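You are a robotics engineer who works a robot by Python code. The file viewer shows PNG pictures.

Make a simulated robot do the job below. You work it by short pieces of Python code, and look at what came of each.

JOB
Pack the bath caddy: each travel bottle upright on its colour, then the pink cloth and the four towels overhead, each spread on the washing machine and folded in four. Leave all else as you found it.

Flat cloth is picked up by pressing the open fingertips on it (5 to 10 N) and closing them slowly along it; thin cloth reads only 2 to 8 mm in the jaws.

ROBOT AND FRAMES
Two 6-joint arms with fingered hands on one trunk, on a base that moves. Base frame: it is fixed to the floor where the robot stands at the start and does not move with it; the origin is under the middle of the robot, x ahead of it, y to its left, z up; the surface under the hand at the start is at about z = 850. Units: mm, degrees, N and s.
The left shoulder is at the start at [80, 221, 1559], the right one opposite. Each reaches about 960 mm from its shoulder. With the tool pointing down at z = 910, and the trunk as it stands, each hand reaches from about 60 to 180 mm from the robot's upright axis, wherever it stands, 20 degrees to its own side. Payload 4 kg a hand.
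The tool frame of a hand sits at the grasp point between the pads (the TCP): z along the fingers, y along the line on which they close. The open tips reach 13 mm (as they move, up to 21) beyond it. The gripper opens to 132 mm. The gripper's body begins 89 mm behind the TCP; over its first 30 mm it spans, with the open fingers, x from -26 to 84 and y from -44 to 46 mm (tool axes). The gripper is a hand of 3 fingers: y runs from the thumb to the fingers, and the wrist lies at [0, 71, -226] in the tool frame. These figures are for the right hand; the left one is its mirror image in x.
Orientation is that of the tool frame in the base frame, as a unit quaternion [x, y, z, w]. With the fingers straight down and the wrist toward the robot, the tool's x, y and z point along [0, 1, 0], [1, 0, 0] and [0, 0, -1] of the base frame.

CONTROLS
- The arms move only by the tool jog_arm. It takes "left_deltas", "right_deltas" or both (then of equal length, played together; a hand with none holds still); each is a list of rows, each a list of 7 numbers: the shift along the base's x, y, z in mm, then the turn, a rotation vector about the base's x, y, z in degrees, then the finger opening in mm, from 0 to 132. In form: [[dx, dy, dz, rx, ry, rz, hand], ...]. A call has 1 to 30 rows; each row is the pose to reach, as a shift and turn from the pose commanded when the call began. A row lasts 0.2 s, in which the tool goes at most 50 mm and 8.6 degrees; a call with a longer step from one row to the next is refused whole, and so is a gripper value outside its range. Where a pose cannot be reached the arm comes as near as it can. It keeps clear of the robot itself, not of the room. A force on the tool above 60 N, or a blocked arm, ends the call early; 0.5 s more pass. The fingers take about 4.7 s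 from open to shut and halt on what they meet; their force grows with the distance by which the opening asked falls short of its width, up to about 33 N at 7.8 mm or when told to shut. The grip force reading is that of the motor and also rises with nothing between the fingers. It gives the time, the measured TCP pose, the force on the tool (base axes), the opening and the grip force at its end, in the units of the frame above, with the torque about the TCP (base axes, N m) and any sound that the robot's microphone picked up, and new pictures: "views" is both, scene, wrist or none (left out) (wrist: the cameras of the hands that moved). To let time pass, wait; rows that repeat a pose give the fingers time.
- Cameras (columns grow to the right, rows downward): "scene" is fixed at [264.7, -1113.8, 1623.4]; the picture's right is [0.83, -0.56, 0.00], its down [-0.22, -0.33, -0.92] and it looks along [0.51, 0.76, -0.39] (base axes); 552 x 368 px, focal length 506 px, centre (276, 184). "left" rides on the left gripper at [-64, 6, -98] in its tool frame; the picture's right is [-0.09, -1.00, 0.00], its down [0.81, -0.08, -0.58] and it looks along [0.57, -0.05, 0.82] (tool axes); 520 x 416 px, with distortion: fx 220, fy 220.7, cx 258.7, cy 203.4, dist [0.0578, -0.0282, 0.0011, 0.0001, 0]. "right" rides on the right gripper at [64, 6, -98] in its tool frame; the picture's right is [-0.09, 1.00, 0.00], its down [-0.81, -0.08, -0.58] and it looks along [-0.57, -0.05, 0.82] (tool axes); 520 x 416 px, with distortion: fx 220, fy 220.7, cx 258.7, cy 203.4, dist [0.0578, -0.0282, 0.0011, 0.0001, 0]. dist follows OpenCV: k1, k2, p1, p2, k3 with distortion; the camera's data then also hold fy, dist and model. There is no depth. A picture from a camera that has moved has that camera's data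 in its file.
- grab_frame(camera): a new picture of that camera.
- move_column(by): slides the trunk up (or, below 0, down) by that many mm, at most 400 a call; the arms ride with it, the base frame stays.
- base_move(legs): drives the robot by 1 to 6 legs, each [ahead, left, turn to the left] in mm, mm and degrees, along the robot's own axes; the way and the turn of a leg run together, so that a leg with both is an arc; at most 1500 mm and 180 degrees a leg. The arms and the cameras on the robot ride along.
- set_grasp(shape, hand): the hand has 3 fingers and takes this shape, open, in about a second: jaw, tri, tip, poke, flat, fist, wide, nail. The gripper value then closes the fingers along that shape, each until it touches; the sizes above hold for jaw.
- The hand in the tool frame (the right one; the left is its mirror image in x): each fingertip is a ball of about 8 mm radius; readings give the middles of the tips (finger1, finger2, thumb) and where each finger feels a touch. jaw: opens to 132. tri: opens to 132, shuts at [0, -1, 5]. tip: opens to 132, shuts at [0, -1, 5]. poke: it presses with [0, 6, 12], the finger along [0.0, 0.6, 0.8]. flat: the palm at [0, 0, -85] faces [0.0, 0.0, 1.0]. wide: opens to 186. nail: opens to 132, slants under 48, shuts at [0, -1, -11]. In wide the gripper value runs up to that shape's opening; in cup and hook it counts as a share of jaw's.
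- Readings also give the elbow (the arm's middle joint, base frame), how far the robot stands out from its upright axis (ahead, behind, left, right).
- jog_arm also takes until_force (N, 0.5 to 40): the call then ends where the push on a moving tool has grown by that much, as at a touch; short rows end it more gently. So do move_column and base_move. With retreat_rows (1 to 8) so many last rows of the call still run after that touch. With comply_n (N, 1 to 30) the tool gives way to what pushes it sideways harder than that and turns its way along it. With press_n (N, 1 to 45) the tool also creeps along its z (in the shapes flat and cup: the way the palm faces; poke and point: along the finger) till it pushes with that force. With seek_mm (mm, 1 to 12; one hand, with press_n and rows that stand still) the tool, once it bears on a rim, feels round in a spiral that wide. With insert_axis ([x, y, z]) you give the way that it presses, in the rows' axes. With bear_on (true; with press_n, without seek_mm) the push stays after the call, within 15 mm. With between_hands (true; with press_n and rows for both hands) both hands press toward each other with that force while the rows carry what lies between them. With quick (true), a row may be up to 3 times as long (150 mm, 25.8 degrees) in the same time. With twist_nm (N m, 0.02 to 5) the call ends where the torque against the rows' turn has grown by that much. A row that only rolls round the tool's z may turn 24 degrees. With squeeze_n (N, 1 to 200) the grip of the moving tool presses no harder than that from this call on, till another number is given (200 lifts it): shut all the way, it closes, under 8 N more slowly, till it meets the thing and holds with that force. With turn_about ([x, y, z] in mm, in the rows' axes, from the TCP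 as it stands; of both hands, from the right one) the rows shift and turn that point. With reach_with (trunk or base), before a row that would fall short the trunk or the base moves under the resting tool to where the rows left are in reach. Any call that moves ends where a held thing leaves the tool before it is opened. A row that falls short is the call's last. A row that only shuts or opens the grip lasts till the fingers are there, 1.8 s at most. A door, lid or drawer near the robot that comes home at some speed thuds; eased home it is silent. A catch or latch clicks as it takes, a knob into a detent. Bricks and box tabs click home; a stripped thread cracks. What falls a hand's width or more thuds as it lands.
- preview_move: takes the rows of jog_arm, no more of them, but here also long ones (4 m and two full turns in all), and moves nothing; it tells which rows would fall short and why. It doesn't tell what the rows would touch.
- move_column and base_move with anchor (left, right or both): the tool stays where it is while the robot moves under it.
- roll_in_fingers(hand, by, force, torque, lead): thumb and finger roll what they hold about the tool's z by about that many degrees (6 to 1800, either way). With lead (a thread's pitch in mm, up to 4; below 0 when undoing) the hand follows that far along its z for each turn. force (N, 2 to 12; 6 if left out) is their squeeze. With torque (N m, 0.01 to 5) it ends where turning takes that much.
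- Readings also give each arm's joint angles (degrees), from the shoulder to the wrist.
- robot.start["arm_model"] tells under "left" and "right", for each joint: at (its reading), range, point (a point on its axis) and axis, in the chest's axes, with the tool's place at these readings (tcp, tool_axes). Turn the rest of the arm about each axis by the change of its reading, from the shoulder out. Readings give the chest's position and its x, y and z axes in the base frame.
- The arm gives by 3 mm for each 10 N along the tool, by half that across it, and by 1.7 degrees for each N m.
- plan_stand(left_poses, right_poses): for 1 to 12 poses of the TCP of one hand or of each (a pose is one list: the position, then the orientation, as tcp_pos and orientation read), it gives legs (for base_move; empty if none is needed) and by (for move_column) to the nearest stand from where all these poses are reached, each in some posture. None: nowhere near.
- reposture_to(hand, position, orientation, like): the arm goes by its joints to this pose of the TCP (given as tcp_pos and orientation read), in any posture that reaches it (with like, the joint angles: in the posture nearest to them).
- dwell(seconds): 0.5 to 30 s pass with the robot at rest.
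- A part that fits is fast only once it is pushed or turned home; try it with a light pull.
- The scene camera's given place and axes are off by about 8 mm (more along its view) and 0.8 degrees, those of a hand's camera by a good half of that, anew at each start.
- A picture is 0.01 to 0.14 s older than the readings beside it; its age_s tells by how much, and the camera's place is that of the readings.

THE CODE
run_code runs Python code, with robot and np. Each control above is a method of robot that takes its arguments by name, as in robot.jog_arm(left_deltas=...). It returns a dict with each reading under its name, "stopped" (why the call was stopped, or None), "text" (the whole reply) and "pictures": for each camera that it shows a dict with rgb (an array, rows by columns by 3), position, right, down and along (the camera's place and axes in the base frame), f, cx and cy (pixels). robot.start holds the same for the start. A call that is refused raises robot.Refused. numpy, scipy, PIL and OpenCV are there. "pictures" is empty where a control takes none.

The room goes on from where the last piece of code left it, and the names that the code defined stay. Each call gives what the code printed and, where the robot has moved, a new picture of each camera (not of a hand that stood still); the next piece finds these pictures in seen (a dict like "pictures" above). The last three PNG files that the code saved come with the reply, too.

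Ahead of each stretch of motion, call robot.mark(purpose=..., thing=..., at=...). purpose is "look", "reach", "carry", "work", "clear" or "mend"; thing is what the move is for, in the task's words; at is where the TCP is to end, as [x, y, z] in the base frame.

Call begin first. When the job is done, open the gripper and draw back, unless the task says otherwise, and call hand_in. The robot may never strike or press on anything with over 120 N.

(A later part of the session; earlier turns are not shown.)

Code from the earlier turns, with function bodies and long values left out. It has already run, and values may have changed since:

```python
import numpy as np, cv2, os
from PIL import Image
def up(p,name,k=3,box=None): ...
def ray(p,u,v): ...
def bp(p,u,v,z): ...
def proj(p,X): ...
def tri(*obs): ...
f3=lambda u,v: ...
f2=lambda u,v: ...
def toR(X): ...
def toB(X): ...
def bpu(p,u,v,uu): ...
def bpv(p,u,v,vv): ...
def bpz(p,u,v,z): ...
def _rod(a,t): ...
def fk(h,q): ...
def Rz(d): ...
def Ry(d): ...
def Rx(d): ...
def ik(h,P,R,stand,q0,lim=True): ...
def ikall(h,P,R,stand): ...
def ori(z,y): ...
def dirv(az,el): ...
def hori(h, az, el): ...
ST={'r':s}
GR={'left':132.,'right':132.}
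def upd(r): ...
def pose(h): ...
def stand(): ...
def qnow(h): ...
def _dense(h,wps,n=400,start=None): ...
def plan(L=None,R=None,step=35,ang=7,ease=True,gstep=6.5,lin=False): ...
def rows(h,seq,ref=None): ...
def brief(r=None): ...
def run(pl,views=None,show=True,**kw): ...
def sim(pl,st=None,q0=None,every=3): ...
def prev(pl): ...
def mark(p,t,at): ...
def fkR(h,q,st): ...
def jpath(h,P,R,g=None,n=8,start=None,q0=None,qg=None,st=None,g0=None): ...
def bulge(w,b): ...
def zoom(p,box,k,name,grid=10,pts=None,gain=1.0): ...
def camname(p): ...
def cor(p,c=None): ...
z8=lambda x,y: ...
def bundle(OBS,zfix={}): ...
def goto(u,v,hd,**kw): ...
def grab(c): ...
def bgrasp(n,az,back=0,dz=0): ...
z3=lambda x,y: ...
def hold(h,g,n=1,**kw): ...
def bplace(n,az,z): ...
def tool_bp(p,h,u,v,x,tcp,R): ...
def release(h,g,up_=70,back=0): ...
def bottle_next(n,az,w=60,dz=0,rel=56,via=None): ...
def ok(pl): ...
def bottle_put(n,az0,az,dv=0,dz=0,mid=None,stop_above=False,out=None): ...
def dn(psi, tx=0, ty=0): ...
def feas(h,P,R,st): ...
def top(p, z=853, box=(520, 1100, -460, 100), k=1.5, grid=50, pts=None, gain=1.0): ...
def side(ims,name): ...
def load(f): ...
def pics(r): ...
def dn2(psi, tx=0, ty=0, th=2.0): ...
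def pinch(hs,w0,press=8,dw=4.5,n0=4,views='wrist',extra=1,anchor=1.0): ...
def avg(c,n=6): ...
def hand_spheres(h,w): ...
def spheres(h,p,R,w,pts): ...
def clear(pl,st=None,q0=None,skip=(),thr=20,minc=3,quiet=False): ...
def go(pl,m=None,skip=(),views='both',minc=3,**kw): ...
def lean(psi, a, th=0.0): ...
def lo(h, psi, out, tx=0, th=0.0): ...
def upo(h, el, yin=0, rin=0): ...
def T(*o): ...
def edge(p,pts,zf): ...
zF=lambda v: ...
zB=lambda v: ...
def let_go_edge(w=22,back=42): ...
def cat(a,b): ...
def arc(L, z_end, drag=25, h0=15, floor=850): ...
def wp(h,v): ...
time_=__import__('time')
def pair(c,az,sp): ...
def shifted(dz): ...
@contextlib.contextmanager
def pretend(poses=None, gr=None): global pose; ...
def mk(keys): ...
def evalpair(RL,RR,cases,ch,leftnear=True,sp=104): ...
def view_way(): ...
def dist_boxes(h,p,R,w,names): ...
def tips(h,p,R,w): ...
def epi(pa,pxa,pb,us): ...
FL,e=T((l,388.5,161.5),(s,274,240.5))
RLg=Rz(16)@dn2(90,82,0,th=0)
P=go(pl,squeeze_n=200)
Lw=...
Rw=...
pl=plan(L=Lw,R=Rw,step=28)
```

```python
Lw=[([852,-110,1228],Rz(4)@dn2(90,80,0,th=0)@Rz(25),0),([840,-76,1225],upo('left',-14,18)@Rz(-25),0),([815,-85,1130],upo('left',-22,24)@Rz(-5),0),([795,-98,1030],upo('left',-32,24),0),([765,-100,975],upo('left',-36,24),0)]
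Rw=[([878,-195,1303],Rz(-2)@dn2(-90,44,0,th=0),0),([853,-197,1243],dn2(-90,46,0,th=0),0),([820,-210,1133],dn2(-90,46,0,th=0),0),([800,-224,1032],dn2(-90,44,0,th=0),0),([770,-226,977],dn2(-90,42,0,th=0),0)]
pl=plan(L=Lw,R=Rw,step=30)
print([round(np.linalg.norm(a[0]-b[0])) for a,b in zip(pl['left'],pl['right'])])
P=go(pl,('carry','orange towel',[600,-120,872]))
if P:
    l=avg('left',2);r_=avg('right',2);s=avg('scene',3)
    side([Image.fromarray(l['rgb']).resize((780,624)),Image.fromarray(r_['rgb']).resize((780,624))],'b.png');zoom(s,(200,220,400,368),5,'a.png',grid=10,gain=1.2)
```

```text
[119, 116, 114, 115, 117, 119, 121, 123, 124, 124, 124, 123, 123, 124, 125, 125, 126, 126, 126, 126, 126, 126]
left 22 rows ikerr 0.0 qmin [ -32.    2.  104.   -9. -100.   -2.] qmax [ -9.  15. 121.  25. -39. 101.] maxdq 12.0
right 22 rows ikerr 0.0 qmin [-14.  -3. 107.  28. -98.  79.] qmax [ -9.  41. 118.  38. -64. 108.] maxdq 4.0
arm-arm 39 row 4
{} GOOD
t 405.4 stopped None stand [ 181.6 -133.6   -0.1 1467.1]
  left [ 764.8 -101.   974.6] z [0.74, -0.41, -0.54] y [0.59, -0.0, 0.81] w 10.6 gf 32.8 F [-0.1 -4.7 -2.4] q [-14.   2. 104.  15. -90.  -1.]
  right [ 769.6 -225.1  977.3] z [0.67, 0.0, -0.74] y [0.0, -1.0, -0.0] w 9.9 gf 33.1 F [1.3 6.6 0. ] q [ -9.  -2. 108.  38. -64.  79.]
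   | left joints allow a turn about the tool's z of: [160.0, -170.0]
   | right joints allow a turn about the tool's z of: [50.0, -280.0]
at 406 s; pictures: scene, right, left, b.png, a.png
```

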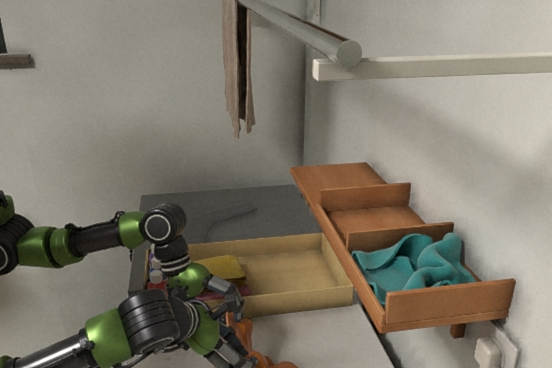

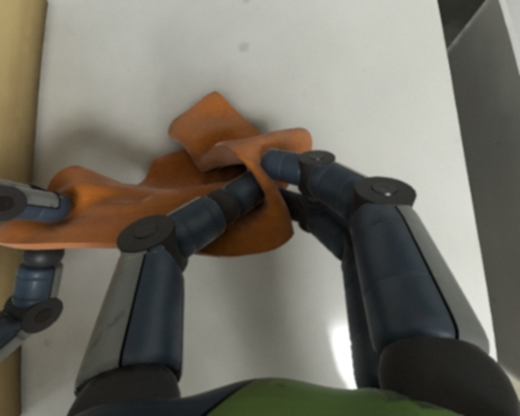

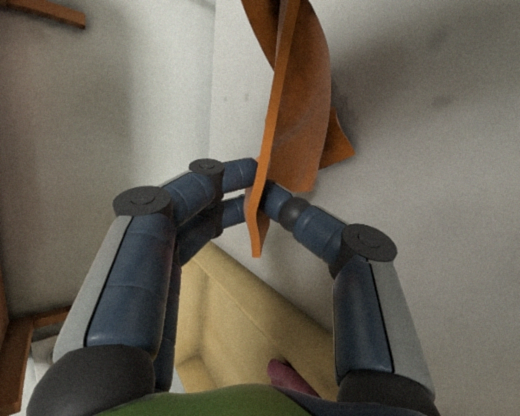

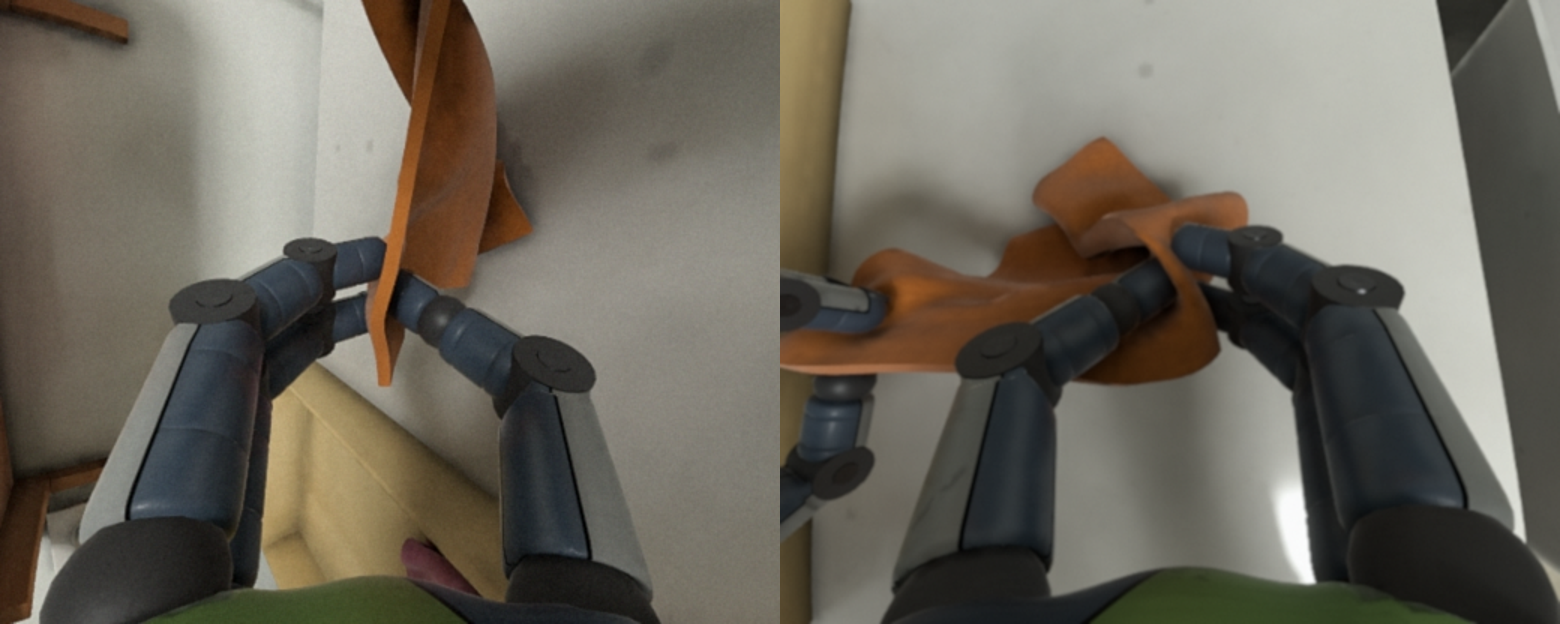

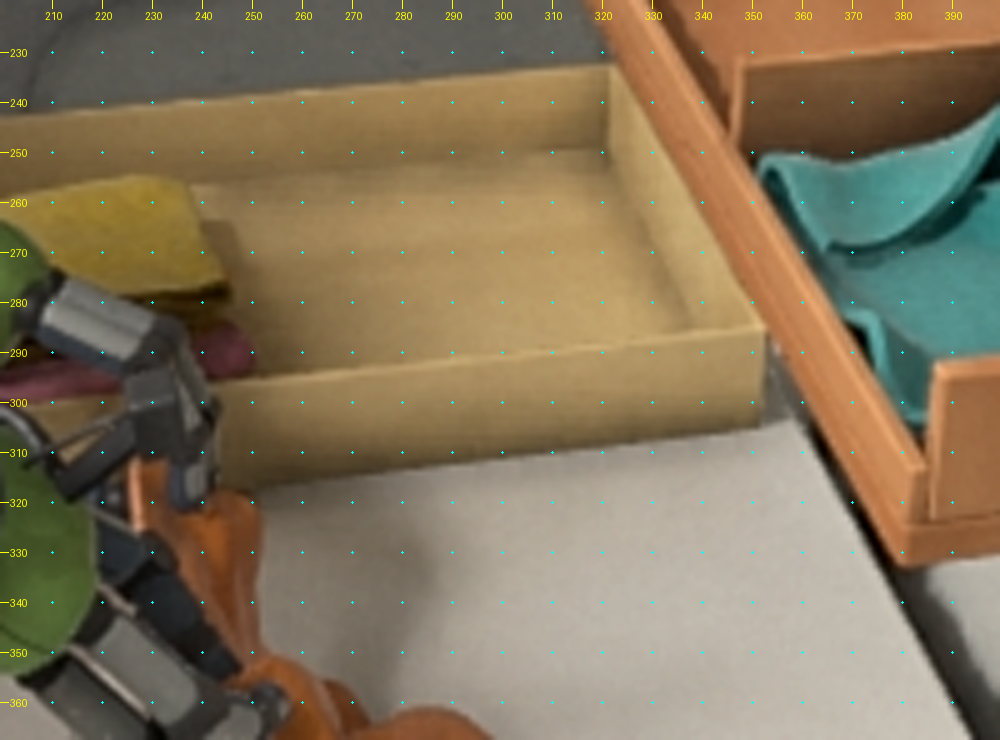

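```python
Lw=[([720,-101,945],upo('left',-40,22),0),([650,-85,900],upo('left',-46,20),0),([590,-62,874],upo('left',-50,18),0)]
Rw=[([724,-219,947],dn2(-90,40,0,th=0),0),([654,-203,902],dn2(-90,37,0,th=0),0),([594,-180,875],dn2(-90,35,0,th=0),0)]
pl=plan(L=Lw,R=Rw,step=24)
P=go(pl)
if P:
    l=avg('left',2);r_=avg('right',2);s=avg('scene',3)
    side([Image.fromarray(l['rgb']).resize((780,624)),Image.fromarray(r_['rgb']).resize((780,624))],'b.png');zoom(s,(120,260,320,368),6,'a.png',grid=10,gain=1.2)
```

```text
left 10 rows ikerr 0.0 qmin [-18. -19. 105.  14. -91.  -1.] qmax [-15.   1. 113.  15. -91.   7.] maxdq 3.0
right 10 rows ikerr 0.0 qmin [-27. -23. 108.  32. -63.  79.] qmax [-10.  -4. 111.  38. -45.  91.] maxdq 4.0
arm-arm 19 row 9
{('left', 'wm'): (8, 'row', 9, 'sph', 10), ('right', 'wm'): (6, 'row', 9, 'sph', 0)} GOOD
t 408.3 stopped None stand [ 181.6 -133.6   -0.1 1467.1]
  left [589.8 -61.2 874.6] z [0.61, -0.3, -0.73] y [0.77, 0.01, 0.64] w 10.6 gf 33.5 F [-0.3 -0.7 -1.8] q [-18. -19. 112.  14. -91.   8.]
  right [ 594.1 -180.   875.5] z [0.57, -0.0, -0.82] y [0.0, -1.0, 0.0] w 9.9 gf 33.0 F [0.9 2.1 0.1] q [-26. -23. 112.  32. -47.  89.]
   | left joints allow a turn about the tool's z of: [180.0, -150.0]
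   | right joints allow a turn about the tool's z of: [30.0, -300.0]
at 408 s; pictures: scene, right, left, b.png, a.png
```

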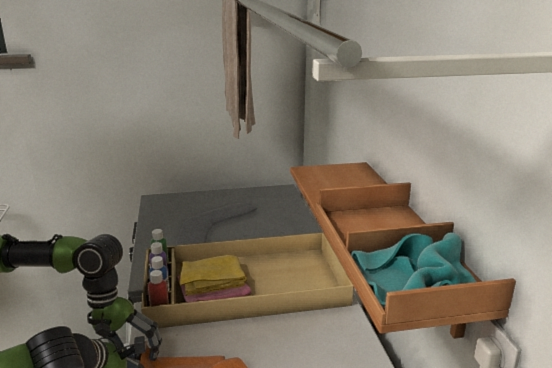

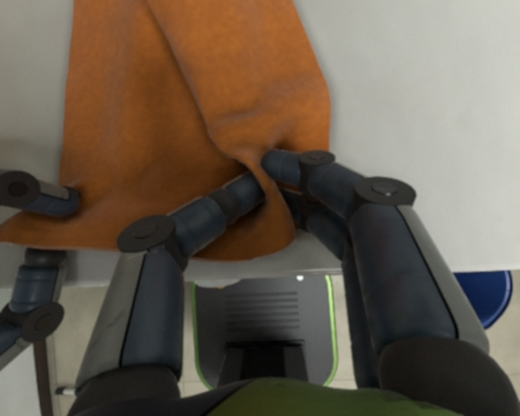

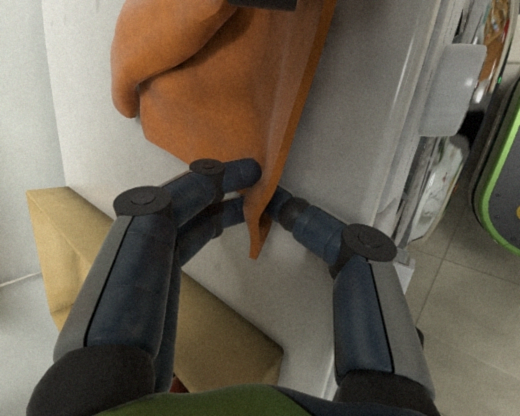

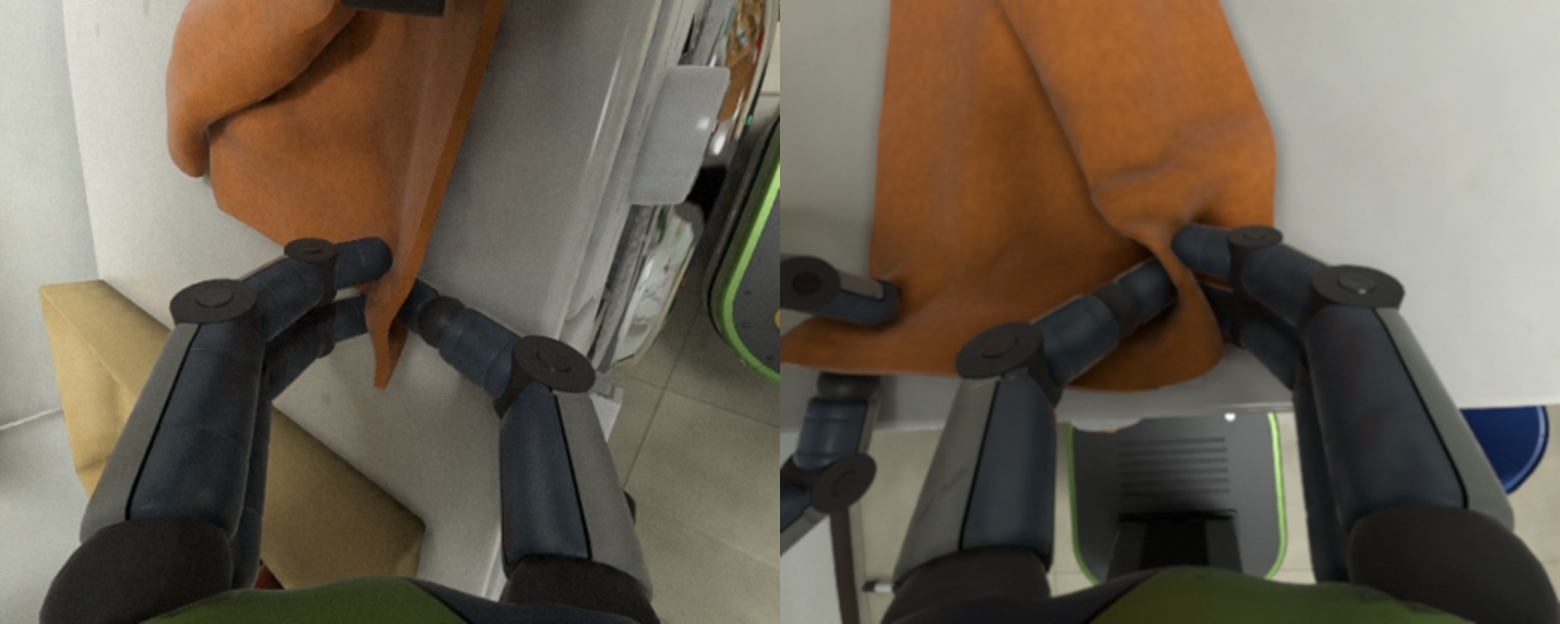

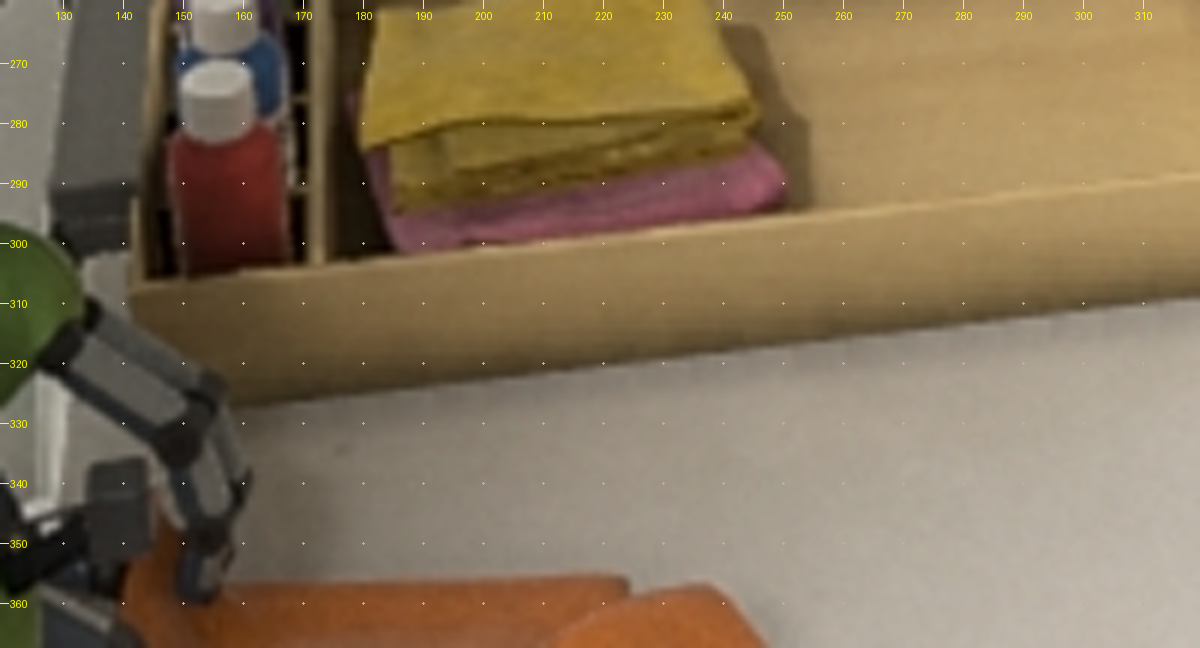

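```python
l=avg('left',4);r_=avg('right',4);s=avg('scene',4)
side([top(r_,box=(530,850,-300,0),k=2.4,z=858,gain=1.3),top(l,box=(530,850,-300,0),k=2.4,z=858,gain=1.3)],'b.png')
zoom(r_,(180,60,400,290),4,'a.png',grid=20,gain=1.8)
```

```text
at 408 s; pictures: b.png, a.png
```

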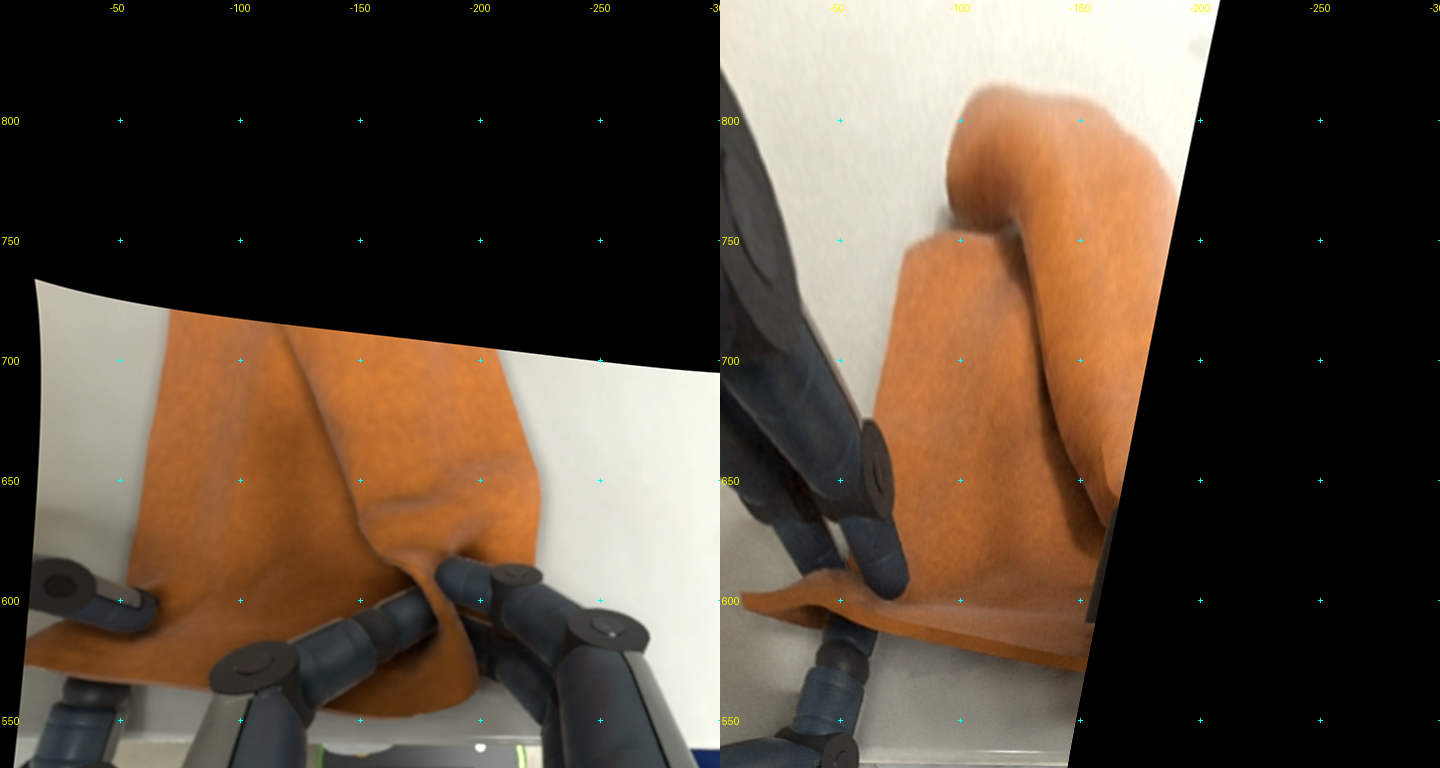

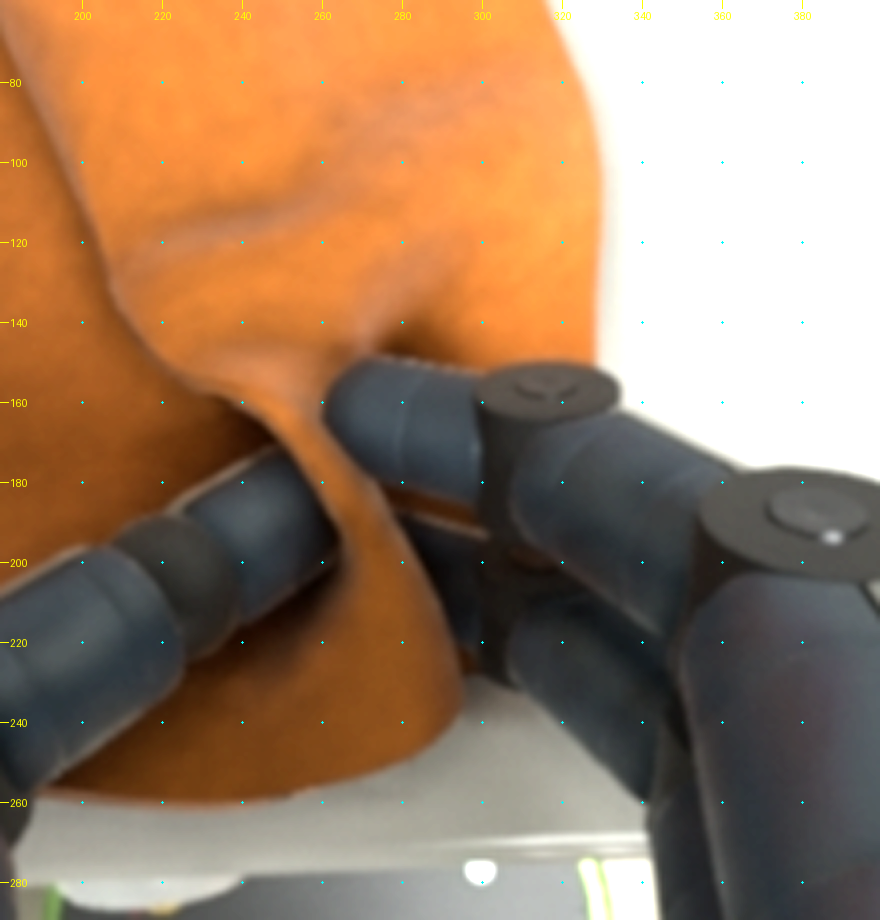

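```python
mark('work','orange towel',[594,-205,872])
p,R=pose('right');y=toB(R[:,1])
gs=[0,0,0,16,22,28,34,40,46,52,56]
r=upd(robot.jog_arm(right_deltas=[[*map(float,y*max(g-10,0)/2),0,0,0,float(g)] for g in gs],press_n=4));GR['right']=56;brief(r)
p,R=pose('right')
pl=plan(R=[(p+[0,0,16],R,56),([590,-225,915],dn2(-112,20,0,th=1),50),([592,-238,925],lo('right',130,0,8),44)],step=26)
P=go(pl,('reach','orange towel',[590,-240,865]))
if P:
    r_=avg('right',3);side([top(r_,box=(520,760,-330,-60),k=3,z=855,gain=1.2)],'b.png')
```

```text
t 411.0 stopped None stand [ 181.6 -133.6   -0.1 1467.1]
  left [589.7 -61.  874.8] z [0.61, -0.3, -0.73] y [0.77, 0.01, 0.64] w 10.6 gf 32.9 F [-0.1  0.3 -1.6] q [-18. -19. 112.  14. -91.   8.]
  right [ 594.  -203.6  875.6] z [0.57, -0.0, -0.82] y [0.0, -1.0, 0.0] w 55.3 gf 0.1 F [ 0.6  1.4 -0.7] q [-20. -24. 113.  36. -49.  83.]
   | right joints allow a turn about the tool's z of: [30.0, -300.0]
right 9 rows ikerr 0.0 qmin [-22. -25. 115.  23. -64.  86.] qmax [-14. -18. 122.  35. -50. 139.] maxdq 8.0
arm-arm 43 row 0
{} GOOD
t 413.4 stopped None stand [ 181.6 -133.6   -0.1 1467.1]
  left [589.9 -61.1 874.7] z [0.61, -0.3, -0.73] y [0.77, 0.01, 0.64] w 10.6 gf 33.3 F [-0.1  0.3 -1.9] q [-18. -19. 112.  14. -91.   8.]
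  right [ 592.4 -237.7  925.1] z [0.14, -0.0, -0.99] y [-0.64, -0.76, -0.09] w 44.5 gf 0.0 F [ 0.1  0.9 -0.1] q [-13. -18. 121.  23. -64. 138.]
   | right joints allow a turn about the tool's z of: [20.0, -70.0]
at 413 s; pictures: scene, right, b.png
```

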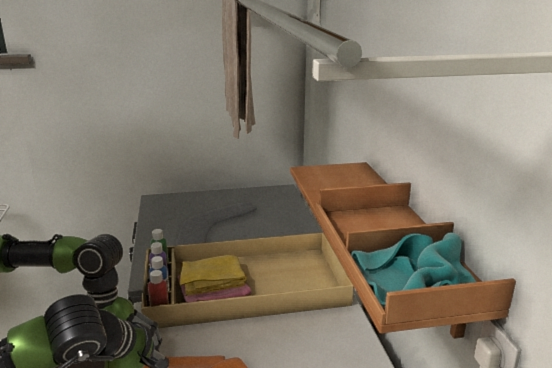

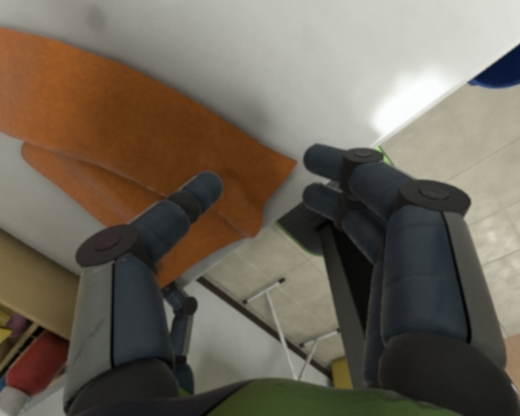

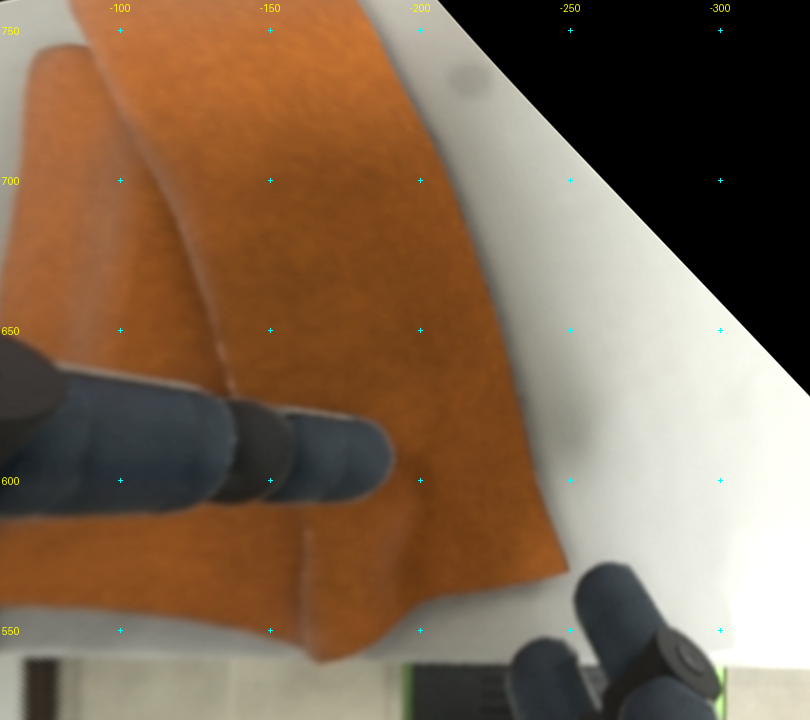

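```python
RC=dn2(-130,0,0,th=1.5)
pl=plan(R=[([591,-222,890],RC,28),([591,-221,871],RC,27)],step=22)
P=go(pl)
if P: r=pinch(['right'],27,press=7,anchor=0.3,n0=3)
```

```text
right 5 rows ikerr 0.0 qmin [-16. -17. 110.  22. -68. 141.] qmax [-15. -13. 120.  22. -65. 144.] maxdq 3.0
arm-arm 89 row 4
{('right', 'wm'): (8, 'row', 4, 'sph', 10)} GOOD
t 415.9 stopped None stand [ 181.6 -133.6   -0.1 1467.1]
  left [590.1 -61.  874.6] z [0.61, -0.3, -0.73] y [0.77, 0.01, 0.64] w 10.6 gf 33.3 F [ 0.2  0.4 -1.8] q [-18. -19. 112.  14. -91.   8.]
  right [ 591.2 -220.1  870.3] z [-0.02, -0.02, -1.0] y [-0.64, -0.76, 0.03] w 27.4 gf 0.0 F [ 0.5  0.8 -0.4] q [-16. -12. 110.  23. -66. 142.]
   | right joints allow a turn about the tool's z of: [20.0, -80.0]
t 419.0 stopped None stand [ 181.7 -133.5   -0.1 1467.2]
  left [589.6 -61.  874.9] z [0.61, -0.3, -0.73] y [0.77, 0.01, 0.64] w 10.6 gf 33.2 F [-0.2  0.1 -1.8] q [-18. -19. 112.  14. -91.   8.]
  right [ 593.  -218.4  863.5] z [-0.02, -0.02, -1.0] y [-0.64, -0.76, 0.02] w 11.2 gf 32.5 F [ 0.1 -0.4  7.4] q [-16. -12. 108.  23. -65. 142.]
   | right joints allow a turn about the tool's z of: [20.0, -80.0]
right tips [[12.3, 8.3, 2.9], [-11.7, 9.0, 2.4], [0.5, -7.5, 0.6]]
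at 419 s; pictures: scene, right
```

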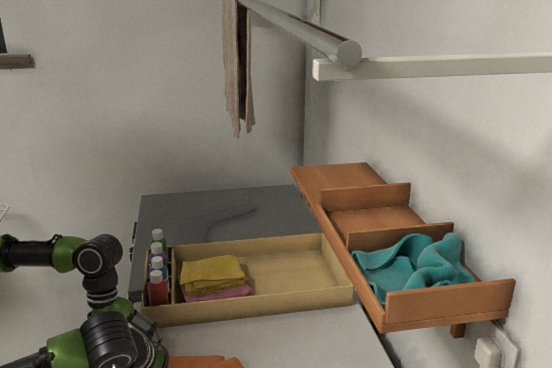

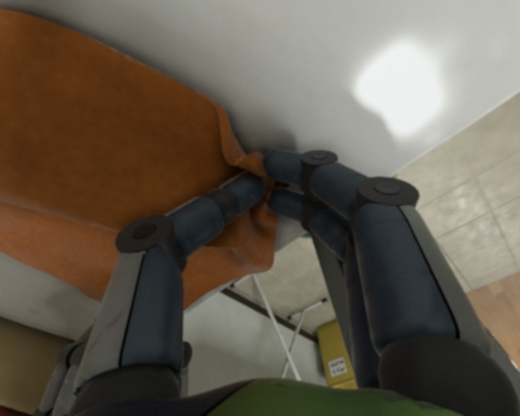

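```python
Lw=[([598,-61,915],upo('left',-46,18),0),([660,-68,1030],upo('left',-32,18),0),([770,-72,1100],upo('left',-24,18),0),([858,-72,1108],upo('left',-24,18),0)]
Rw=[([600,-221,908],dn2(-130,4,0,th=1),0),([662,-232,1026],dn2(-130,16,0,th=0),0),([770,-237,1098],dn2(-130,24,0,th=0),0),([858,-238,1106],dn2(-130,26,0,th=0),0)]
pl=plan(L=Lw,R=Rw,step=30)
P=go(pl,('work','orange towel',[858,-155,1107]))
if P:
    time_.sleep(1.5)
    l=avg('left',2);r_=avg('right',2);s=avg('scene',3)
    side([Image.fromarray(l['rgb']).resize((780,624)),Image.fromarray(r_['rgb']).resize((780,624))],'b.png');zoom(s,(200,220,400,368),5,'a.png',grid=10,gain=1.2)
```

```text
left 15 rows ikerr 0.0 qmin [-19. -20. 108.   7. -98.  -0.] qmax [-12.  14. 130.  13. -91.   8.] maxdq 5.0
right 15 rows ikerr 0.0 qmin [-17. -14. 106.  21. -76. 134.] qmax [ -8.  19. 128.  25. -65. 143.] maxdq 5.0
arm-arm 89 row 0
{('right', 'wm'): (16, 'row', 0, 'sph', 0)} GOOD
t 422.7 stopped None stand [ 181.6 -133.6   -0.1 1467.1]
  left [ 858.3  -72.  1108.2] z [0.87, -0.31, -0.39] y [0.41, -0.0, 0.91] w 10.3 gf 33.1 F [-0.7  0.3 -3.2] q [-12.  14. 108.   8. -95.  -0.]
  right [ 858.2 -237.7 1102.8] z [0.44, -0.0, -0.9] y [-0.58, -0.77, -0.28] w 10.8 gf 33.2 F [ 0.7  1.2 -0.9] q [ -8.  19. 106.  25. -70. 133.]
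   | left joints allow a turn about the tool's z of: [170.0, -170.0]
   | right joints allow a turn about the tool's z of: [30.0, -70.0]
at 425 s; pictures: scene, right, left, b.png, a.png
```

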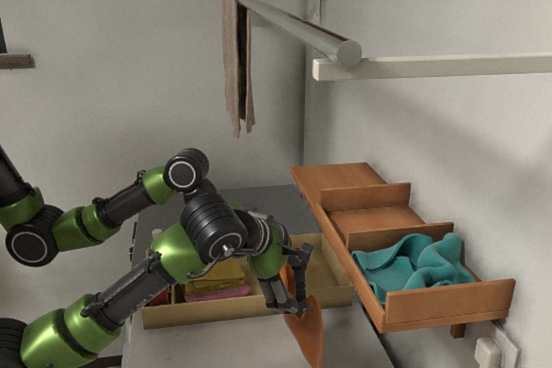

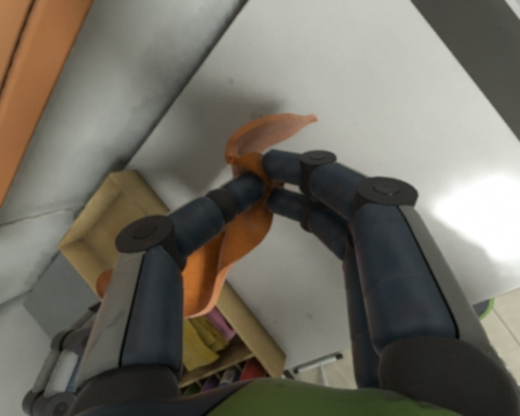

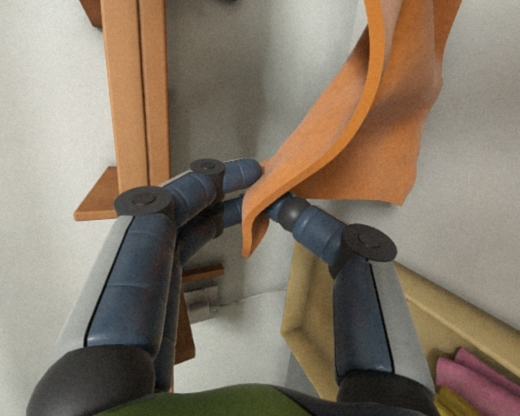

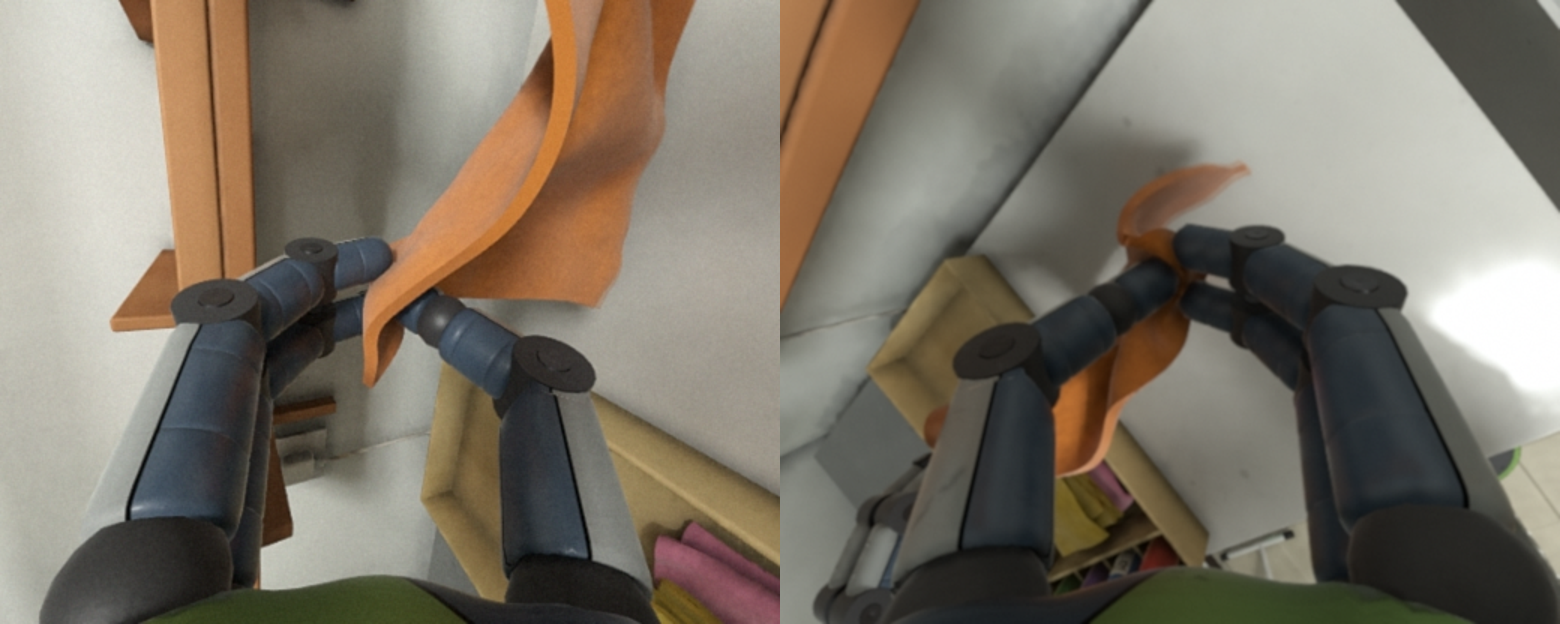

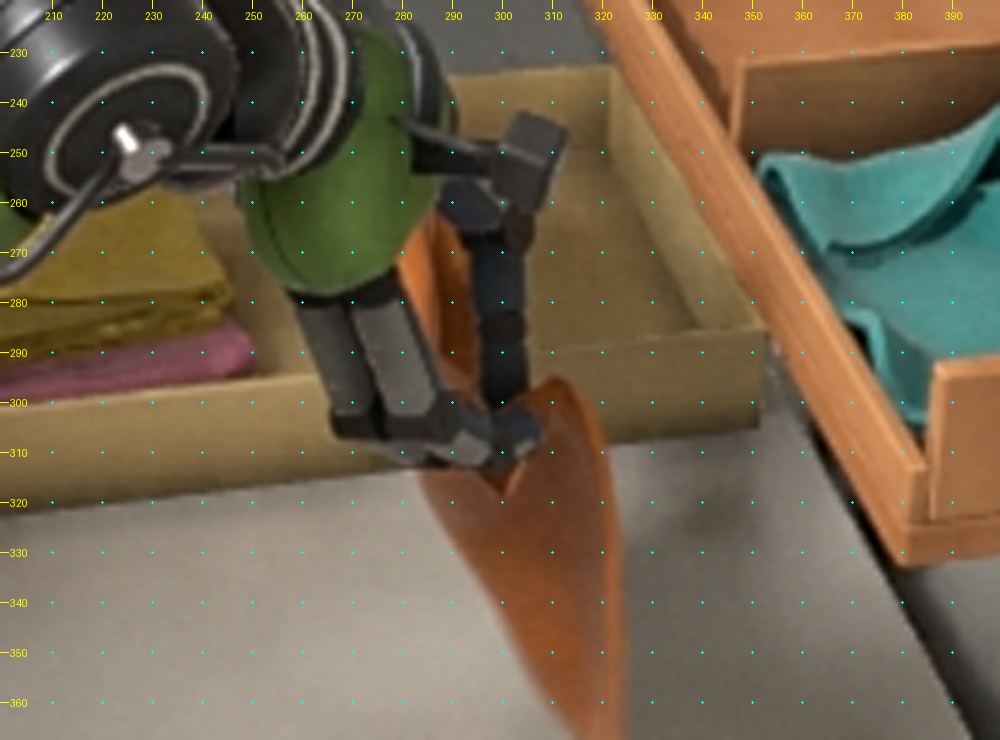

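```python
pts=arc(228,872,drag=32)[1:];print(pts)
Lw=[];Rw=[]
for i,(d,z) in enumerate(pts):
    f=(i+1)/len(pts)
    Lw.append(([858-d,-68,z+2],upo('left',-24-26*f,18),0));Rw.append(([858-d,-244,z],dn2(-130,26-22*f,0,th=0),0))
pl=plan(L=Lw,R=Rw,step=26)
P=go(pl)
if P:
    l=avg('left',2);r_=avg('right',2)
    side([top(r_,box=(530,880,-330,20),k=2.1,z=854,gain=1.1),top(l,box=(530,880,-330,20),k=2.1,z=854,gain=1.1)],'b.png')
```

```text
[(14, 1079), (np.float64(103.48645958689103), np.float64(1062.1260802955596)), (np.float64(181.07996920450586), np.float64(1016.8160764738259)), (np.float64(232.69265764877397), np.float64(955.5649100000189)), (264, 872)]
left 16 rows ikerr 0.0 qmin [ -19.  -18.  107.    9. -105.   -0.] qmax [-11.  13. 125.  13. -90.   9.] maxdq 4.0
right 16 rows ikerr 0.0 qmin [-12. -16. 105.  23. -78. 133.] qmax [ -7.  18. 124.  26. -61. 140.] maxdq 4.0
arm-arm 98 row 0
{('left', 'wm'): (8, 'row', 15, 'sph', 10), ('right', 'wm'): (8, 'row', 15, 'sph', 0)} GOOD
t 429.6 stopped None stand [ 181.6 -133.6   -0.1 1467.2]
  left [594.  -67.6 873.7] z [0.61, -0.31, -0.73] y [0.77, -0.0, 0.64] w 10.3 gf 33.5 F [-0.4  0.  -1.8] q [-19. -18. 112.  13. -90.   8.]
  right [ 593.7 -244.   872.4] z [0.07, -0.0, -1.0] y [-0.64, -0.76, -0.05] w 10.8 gf 33.1 F [0.7 1.3 0.1] q [-11. -16. 112.  26. -62. 135.]
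   | left joints allow a turn about the tool's z of: [180.0, -150.0]
   | right joints allow a turn about the tool's z of: [20.0, -80.0]
at 430 s; pictures: scene, right, left, b.png
```

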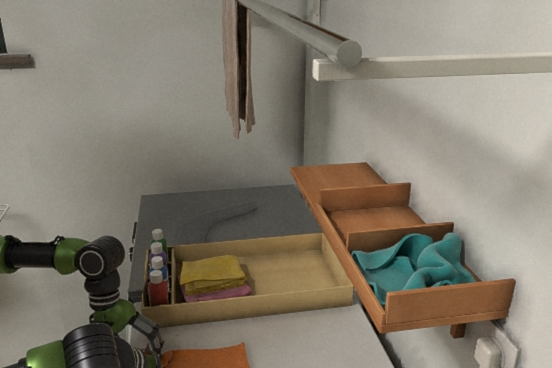

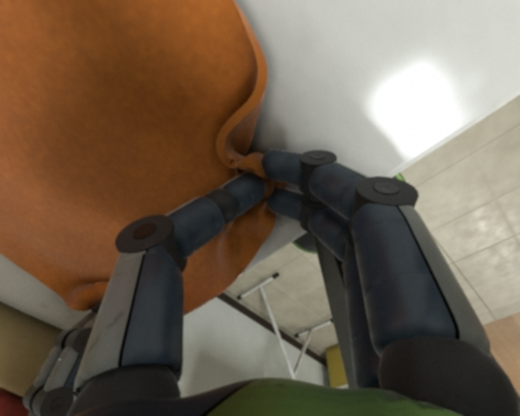

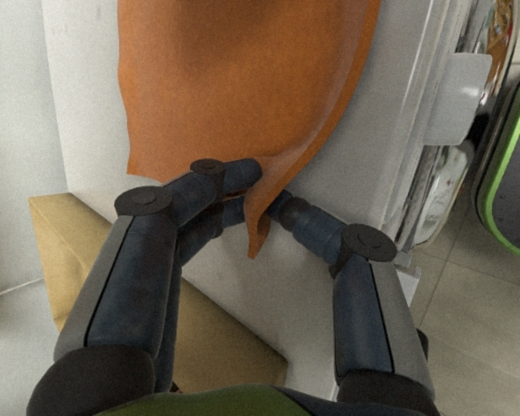

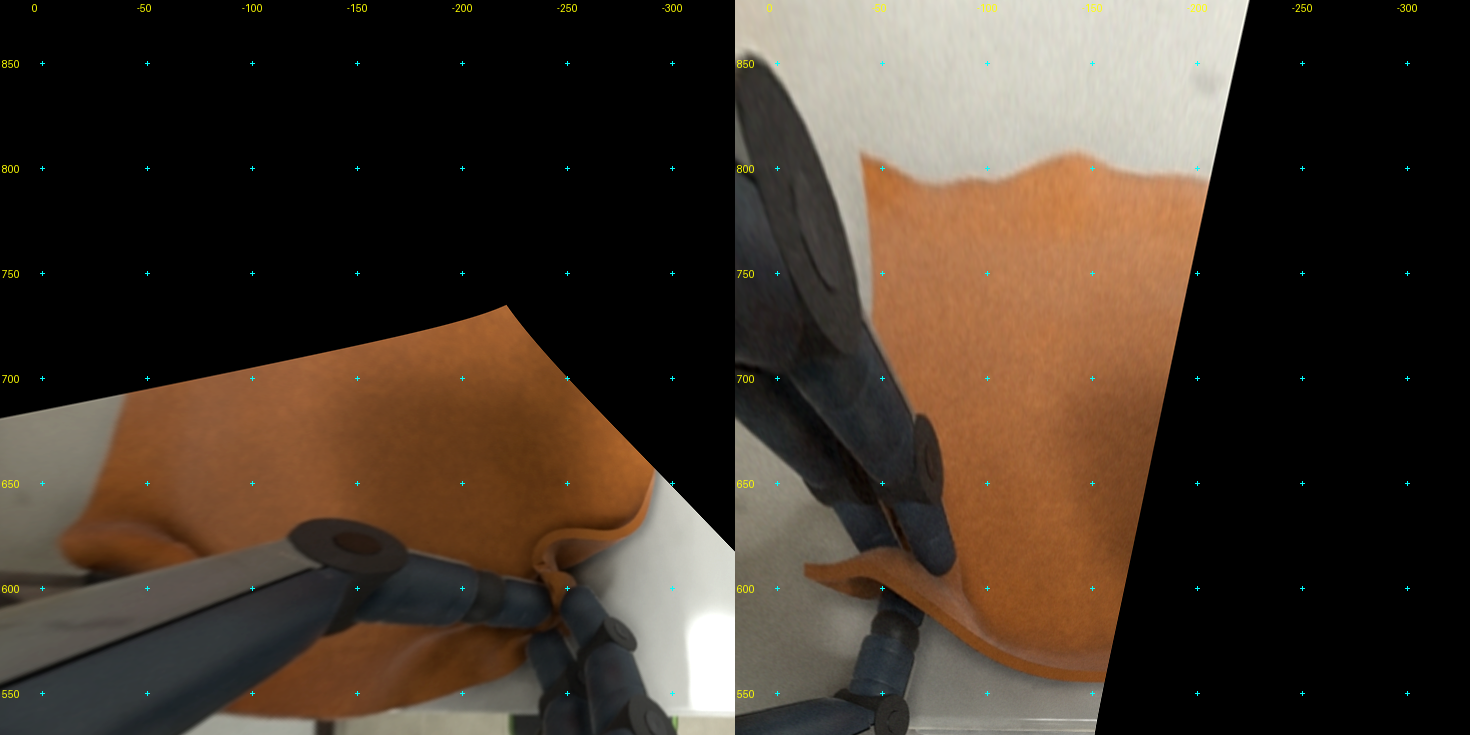

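```python
mark('clear','orange towel',[590,-160,940])
pL,RL=pose('left');pR,RR=pose('right');yl=RL[:,1];yr=RR[:,1]
GR['left']=GR['right']=10
Lw=[(pL+yl*7+[0,0,-2],RL,24),(pL+yl*8+[-24,10,-1],RL,27),(pL+yl*8+[-48,18,8],RL,30),([545,-62,925],upo('left',-58,12)@Rz(25),34),([570,-125,950],dn2(65,14,0,th=1),38),([582,-160,950],dn2(90,3,0,th=2.5),40)]
Rw=[(pR+yr*6+[0,0,-5],RR,22),(pR+yr*16+[0,0,-5],RR,42),(pR+yr*16+[0,0,14],RR,44),([640,-250,930],dn2(-118,3,0,th=1),44),([735,-200,955],dn2(-98,1,0,th=2),42),([772,-165,955],dn2(-90,0,0,th=2.5),40)]
pl=plan(L=Lw,R=Rw,step=30)
P=go(pl,minc=0)
if P:
    l=avg('left',2);r_=avg('right',2)
    side([top(r_,box=(520,850,-330,10),k=2.2,z=854,gain=1.1),top(l,box=(520,850,-330,10),k=2.2,z=854,gain=1.1)],'b.png')
```

```text
left 28 rows ikerr 0.0 qmin [ -31.  -25.  112.   -3. -115.    3.] qmax [-18.  -2. 124.  32. -87. 125.] maxdq 8.0
right 28 rows ikerr 0.0 qmin [-14. -18.  80.  26. -93. 109.] qmax [ -8.  24. 117.  36. -61. 135.] maxdq 5.0
arm-arm 53 row 27
{('left', 'wm'): (2, 'row', 2, 'sph', 10), ('right', 'wm'): (2, 'row', 4, 'sph', 0)} GOOD
t 435.9 stopped None stand [ 181.6 -133.6   -0.1 1467.1]
  left [ 582.2 -160.6  950. ] z [0.05, 0.05, -1.0] y [-0.0, 1.0, 0.05] w 38.2 gf 0.0 F [-0.5  0.3  0.1] q [-32.  -1. 112.  30. -88. 126.]
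  right [ 772.7 -165.   954.6] z [-0.01, -0.04, -1.0] y [-0.0, -1.0, 0.04] w 40.3 gf 0.1 F [ 0.8  0.8 -0.1] q [-14.  24.  80.  36. -93. 109.]
   | left joints allow a turn about the tool's z of: [40.0, -40.0]
   | right joints allow a turn about the tool's z of: [60.0, -40.0]
at 436 s; pictures: scene, right, left, b.png
```

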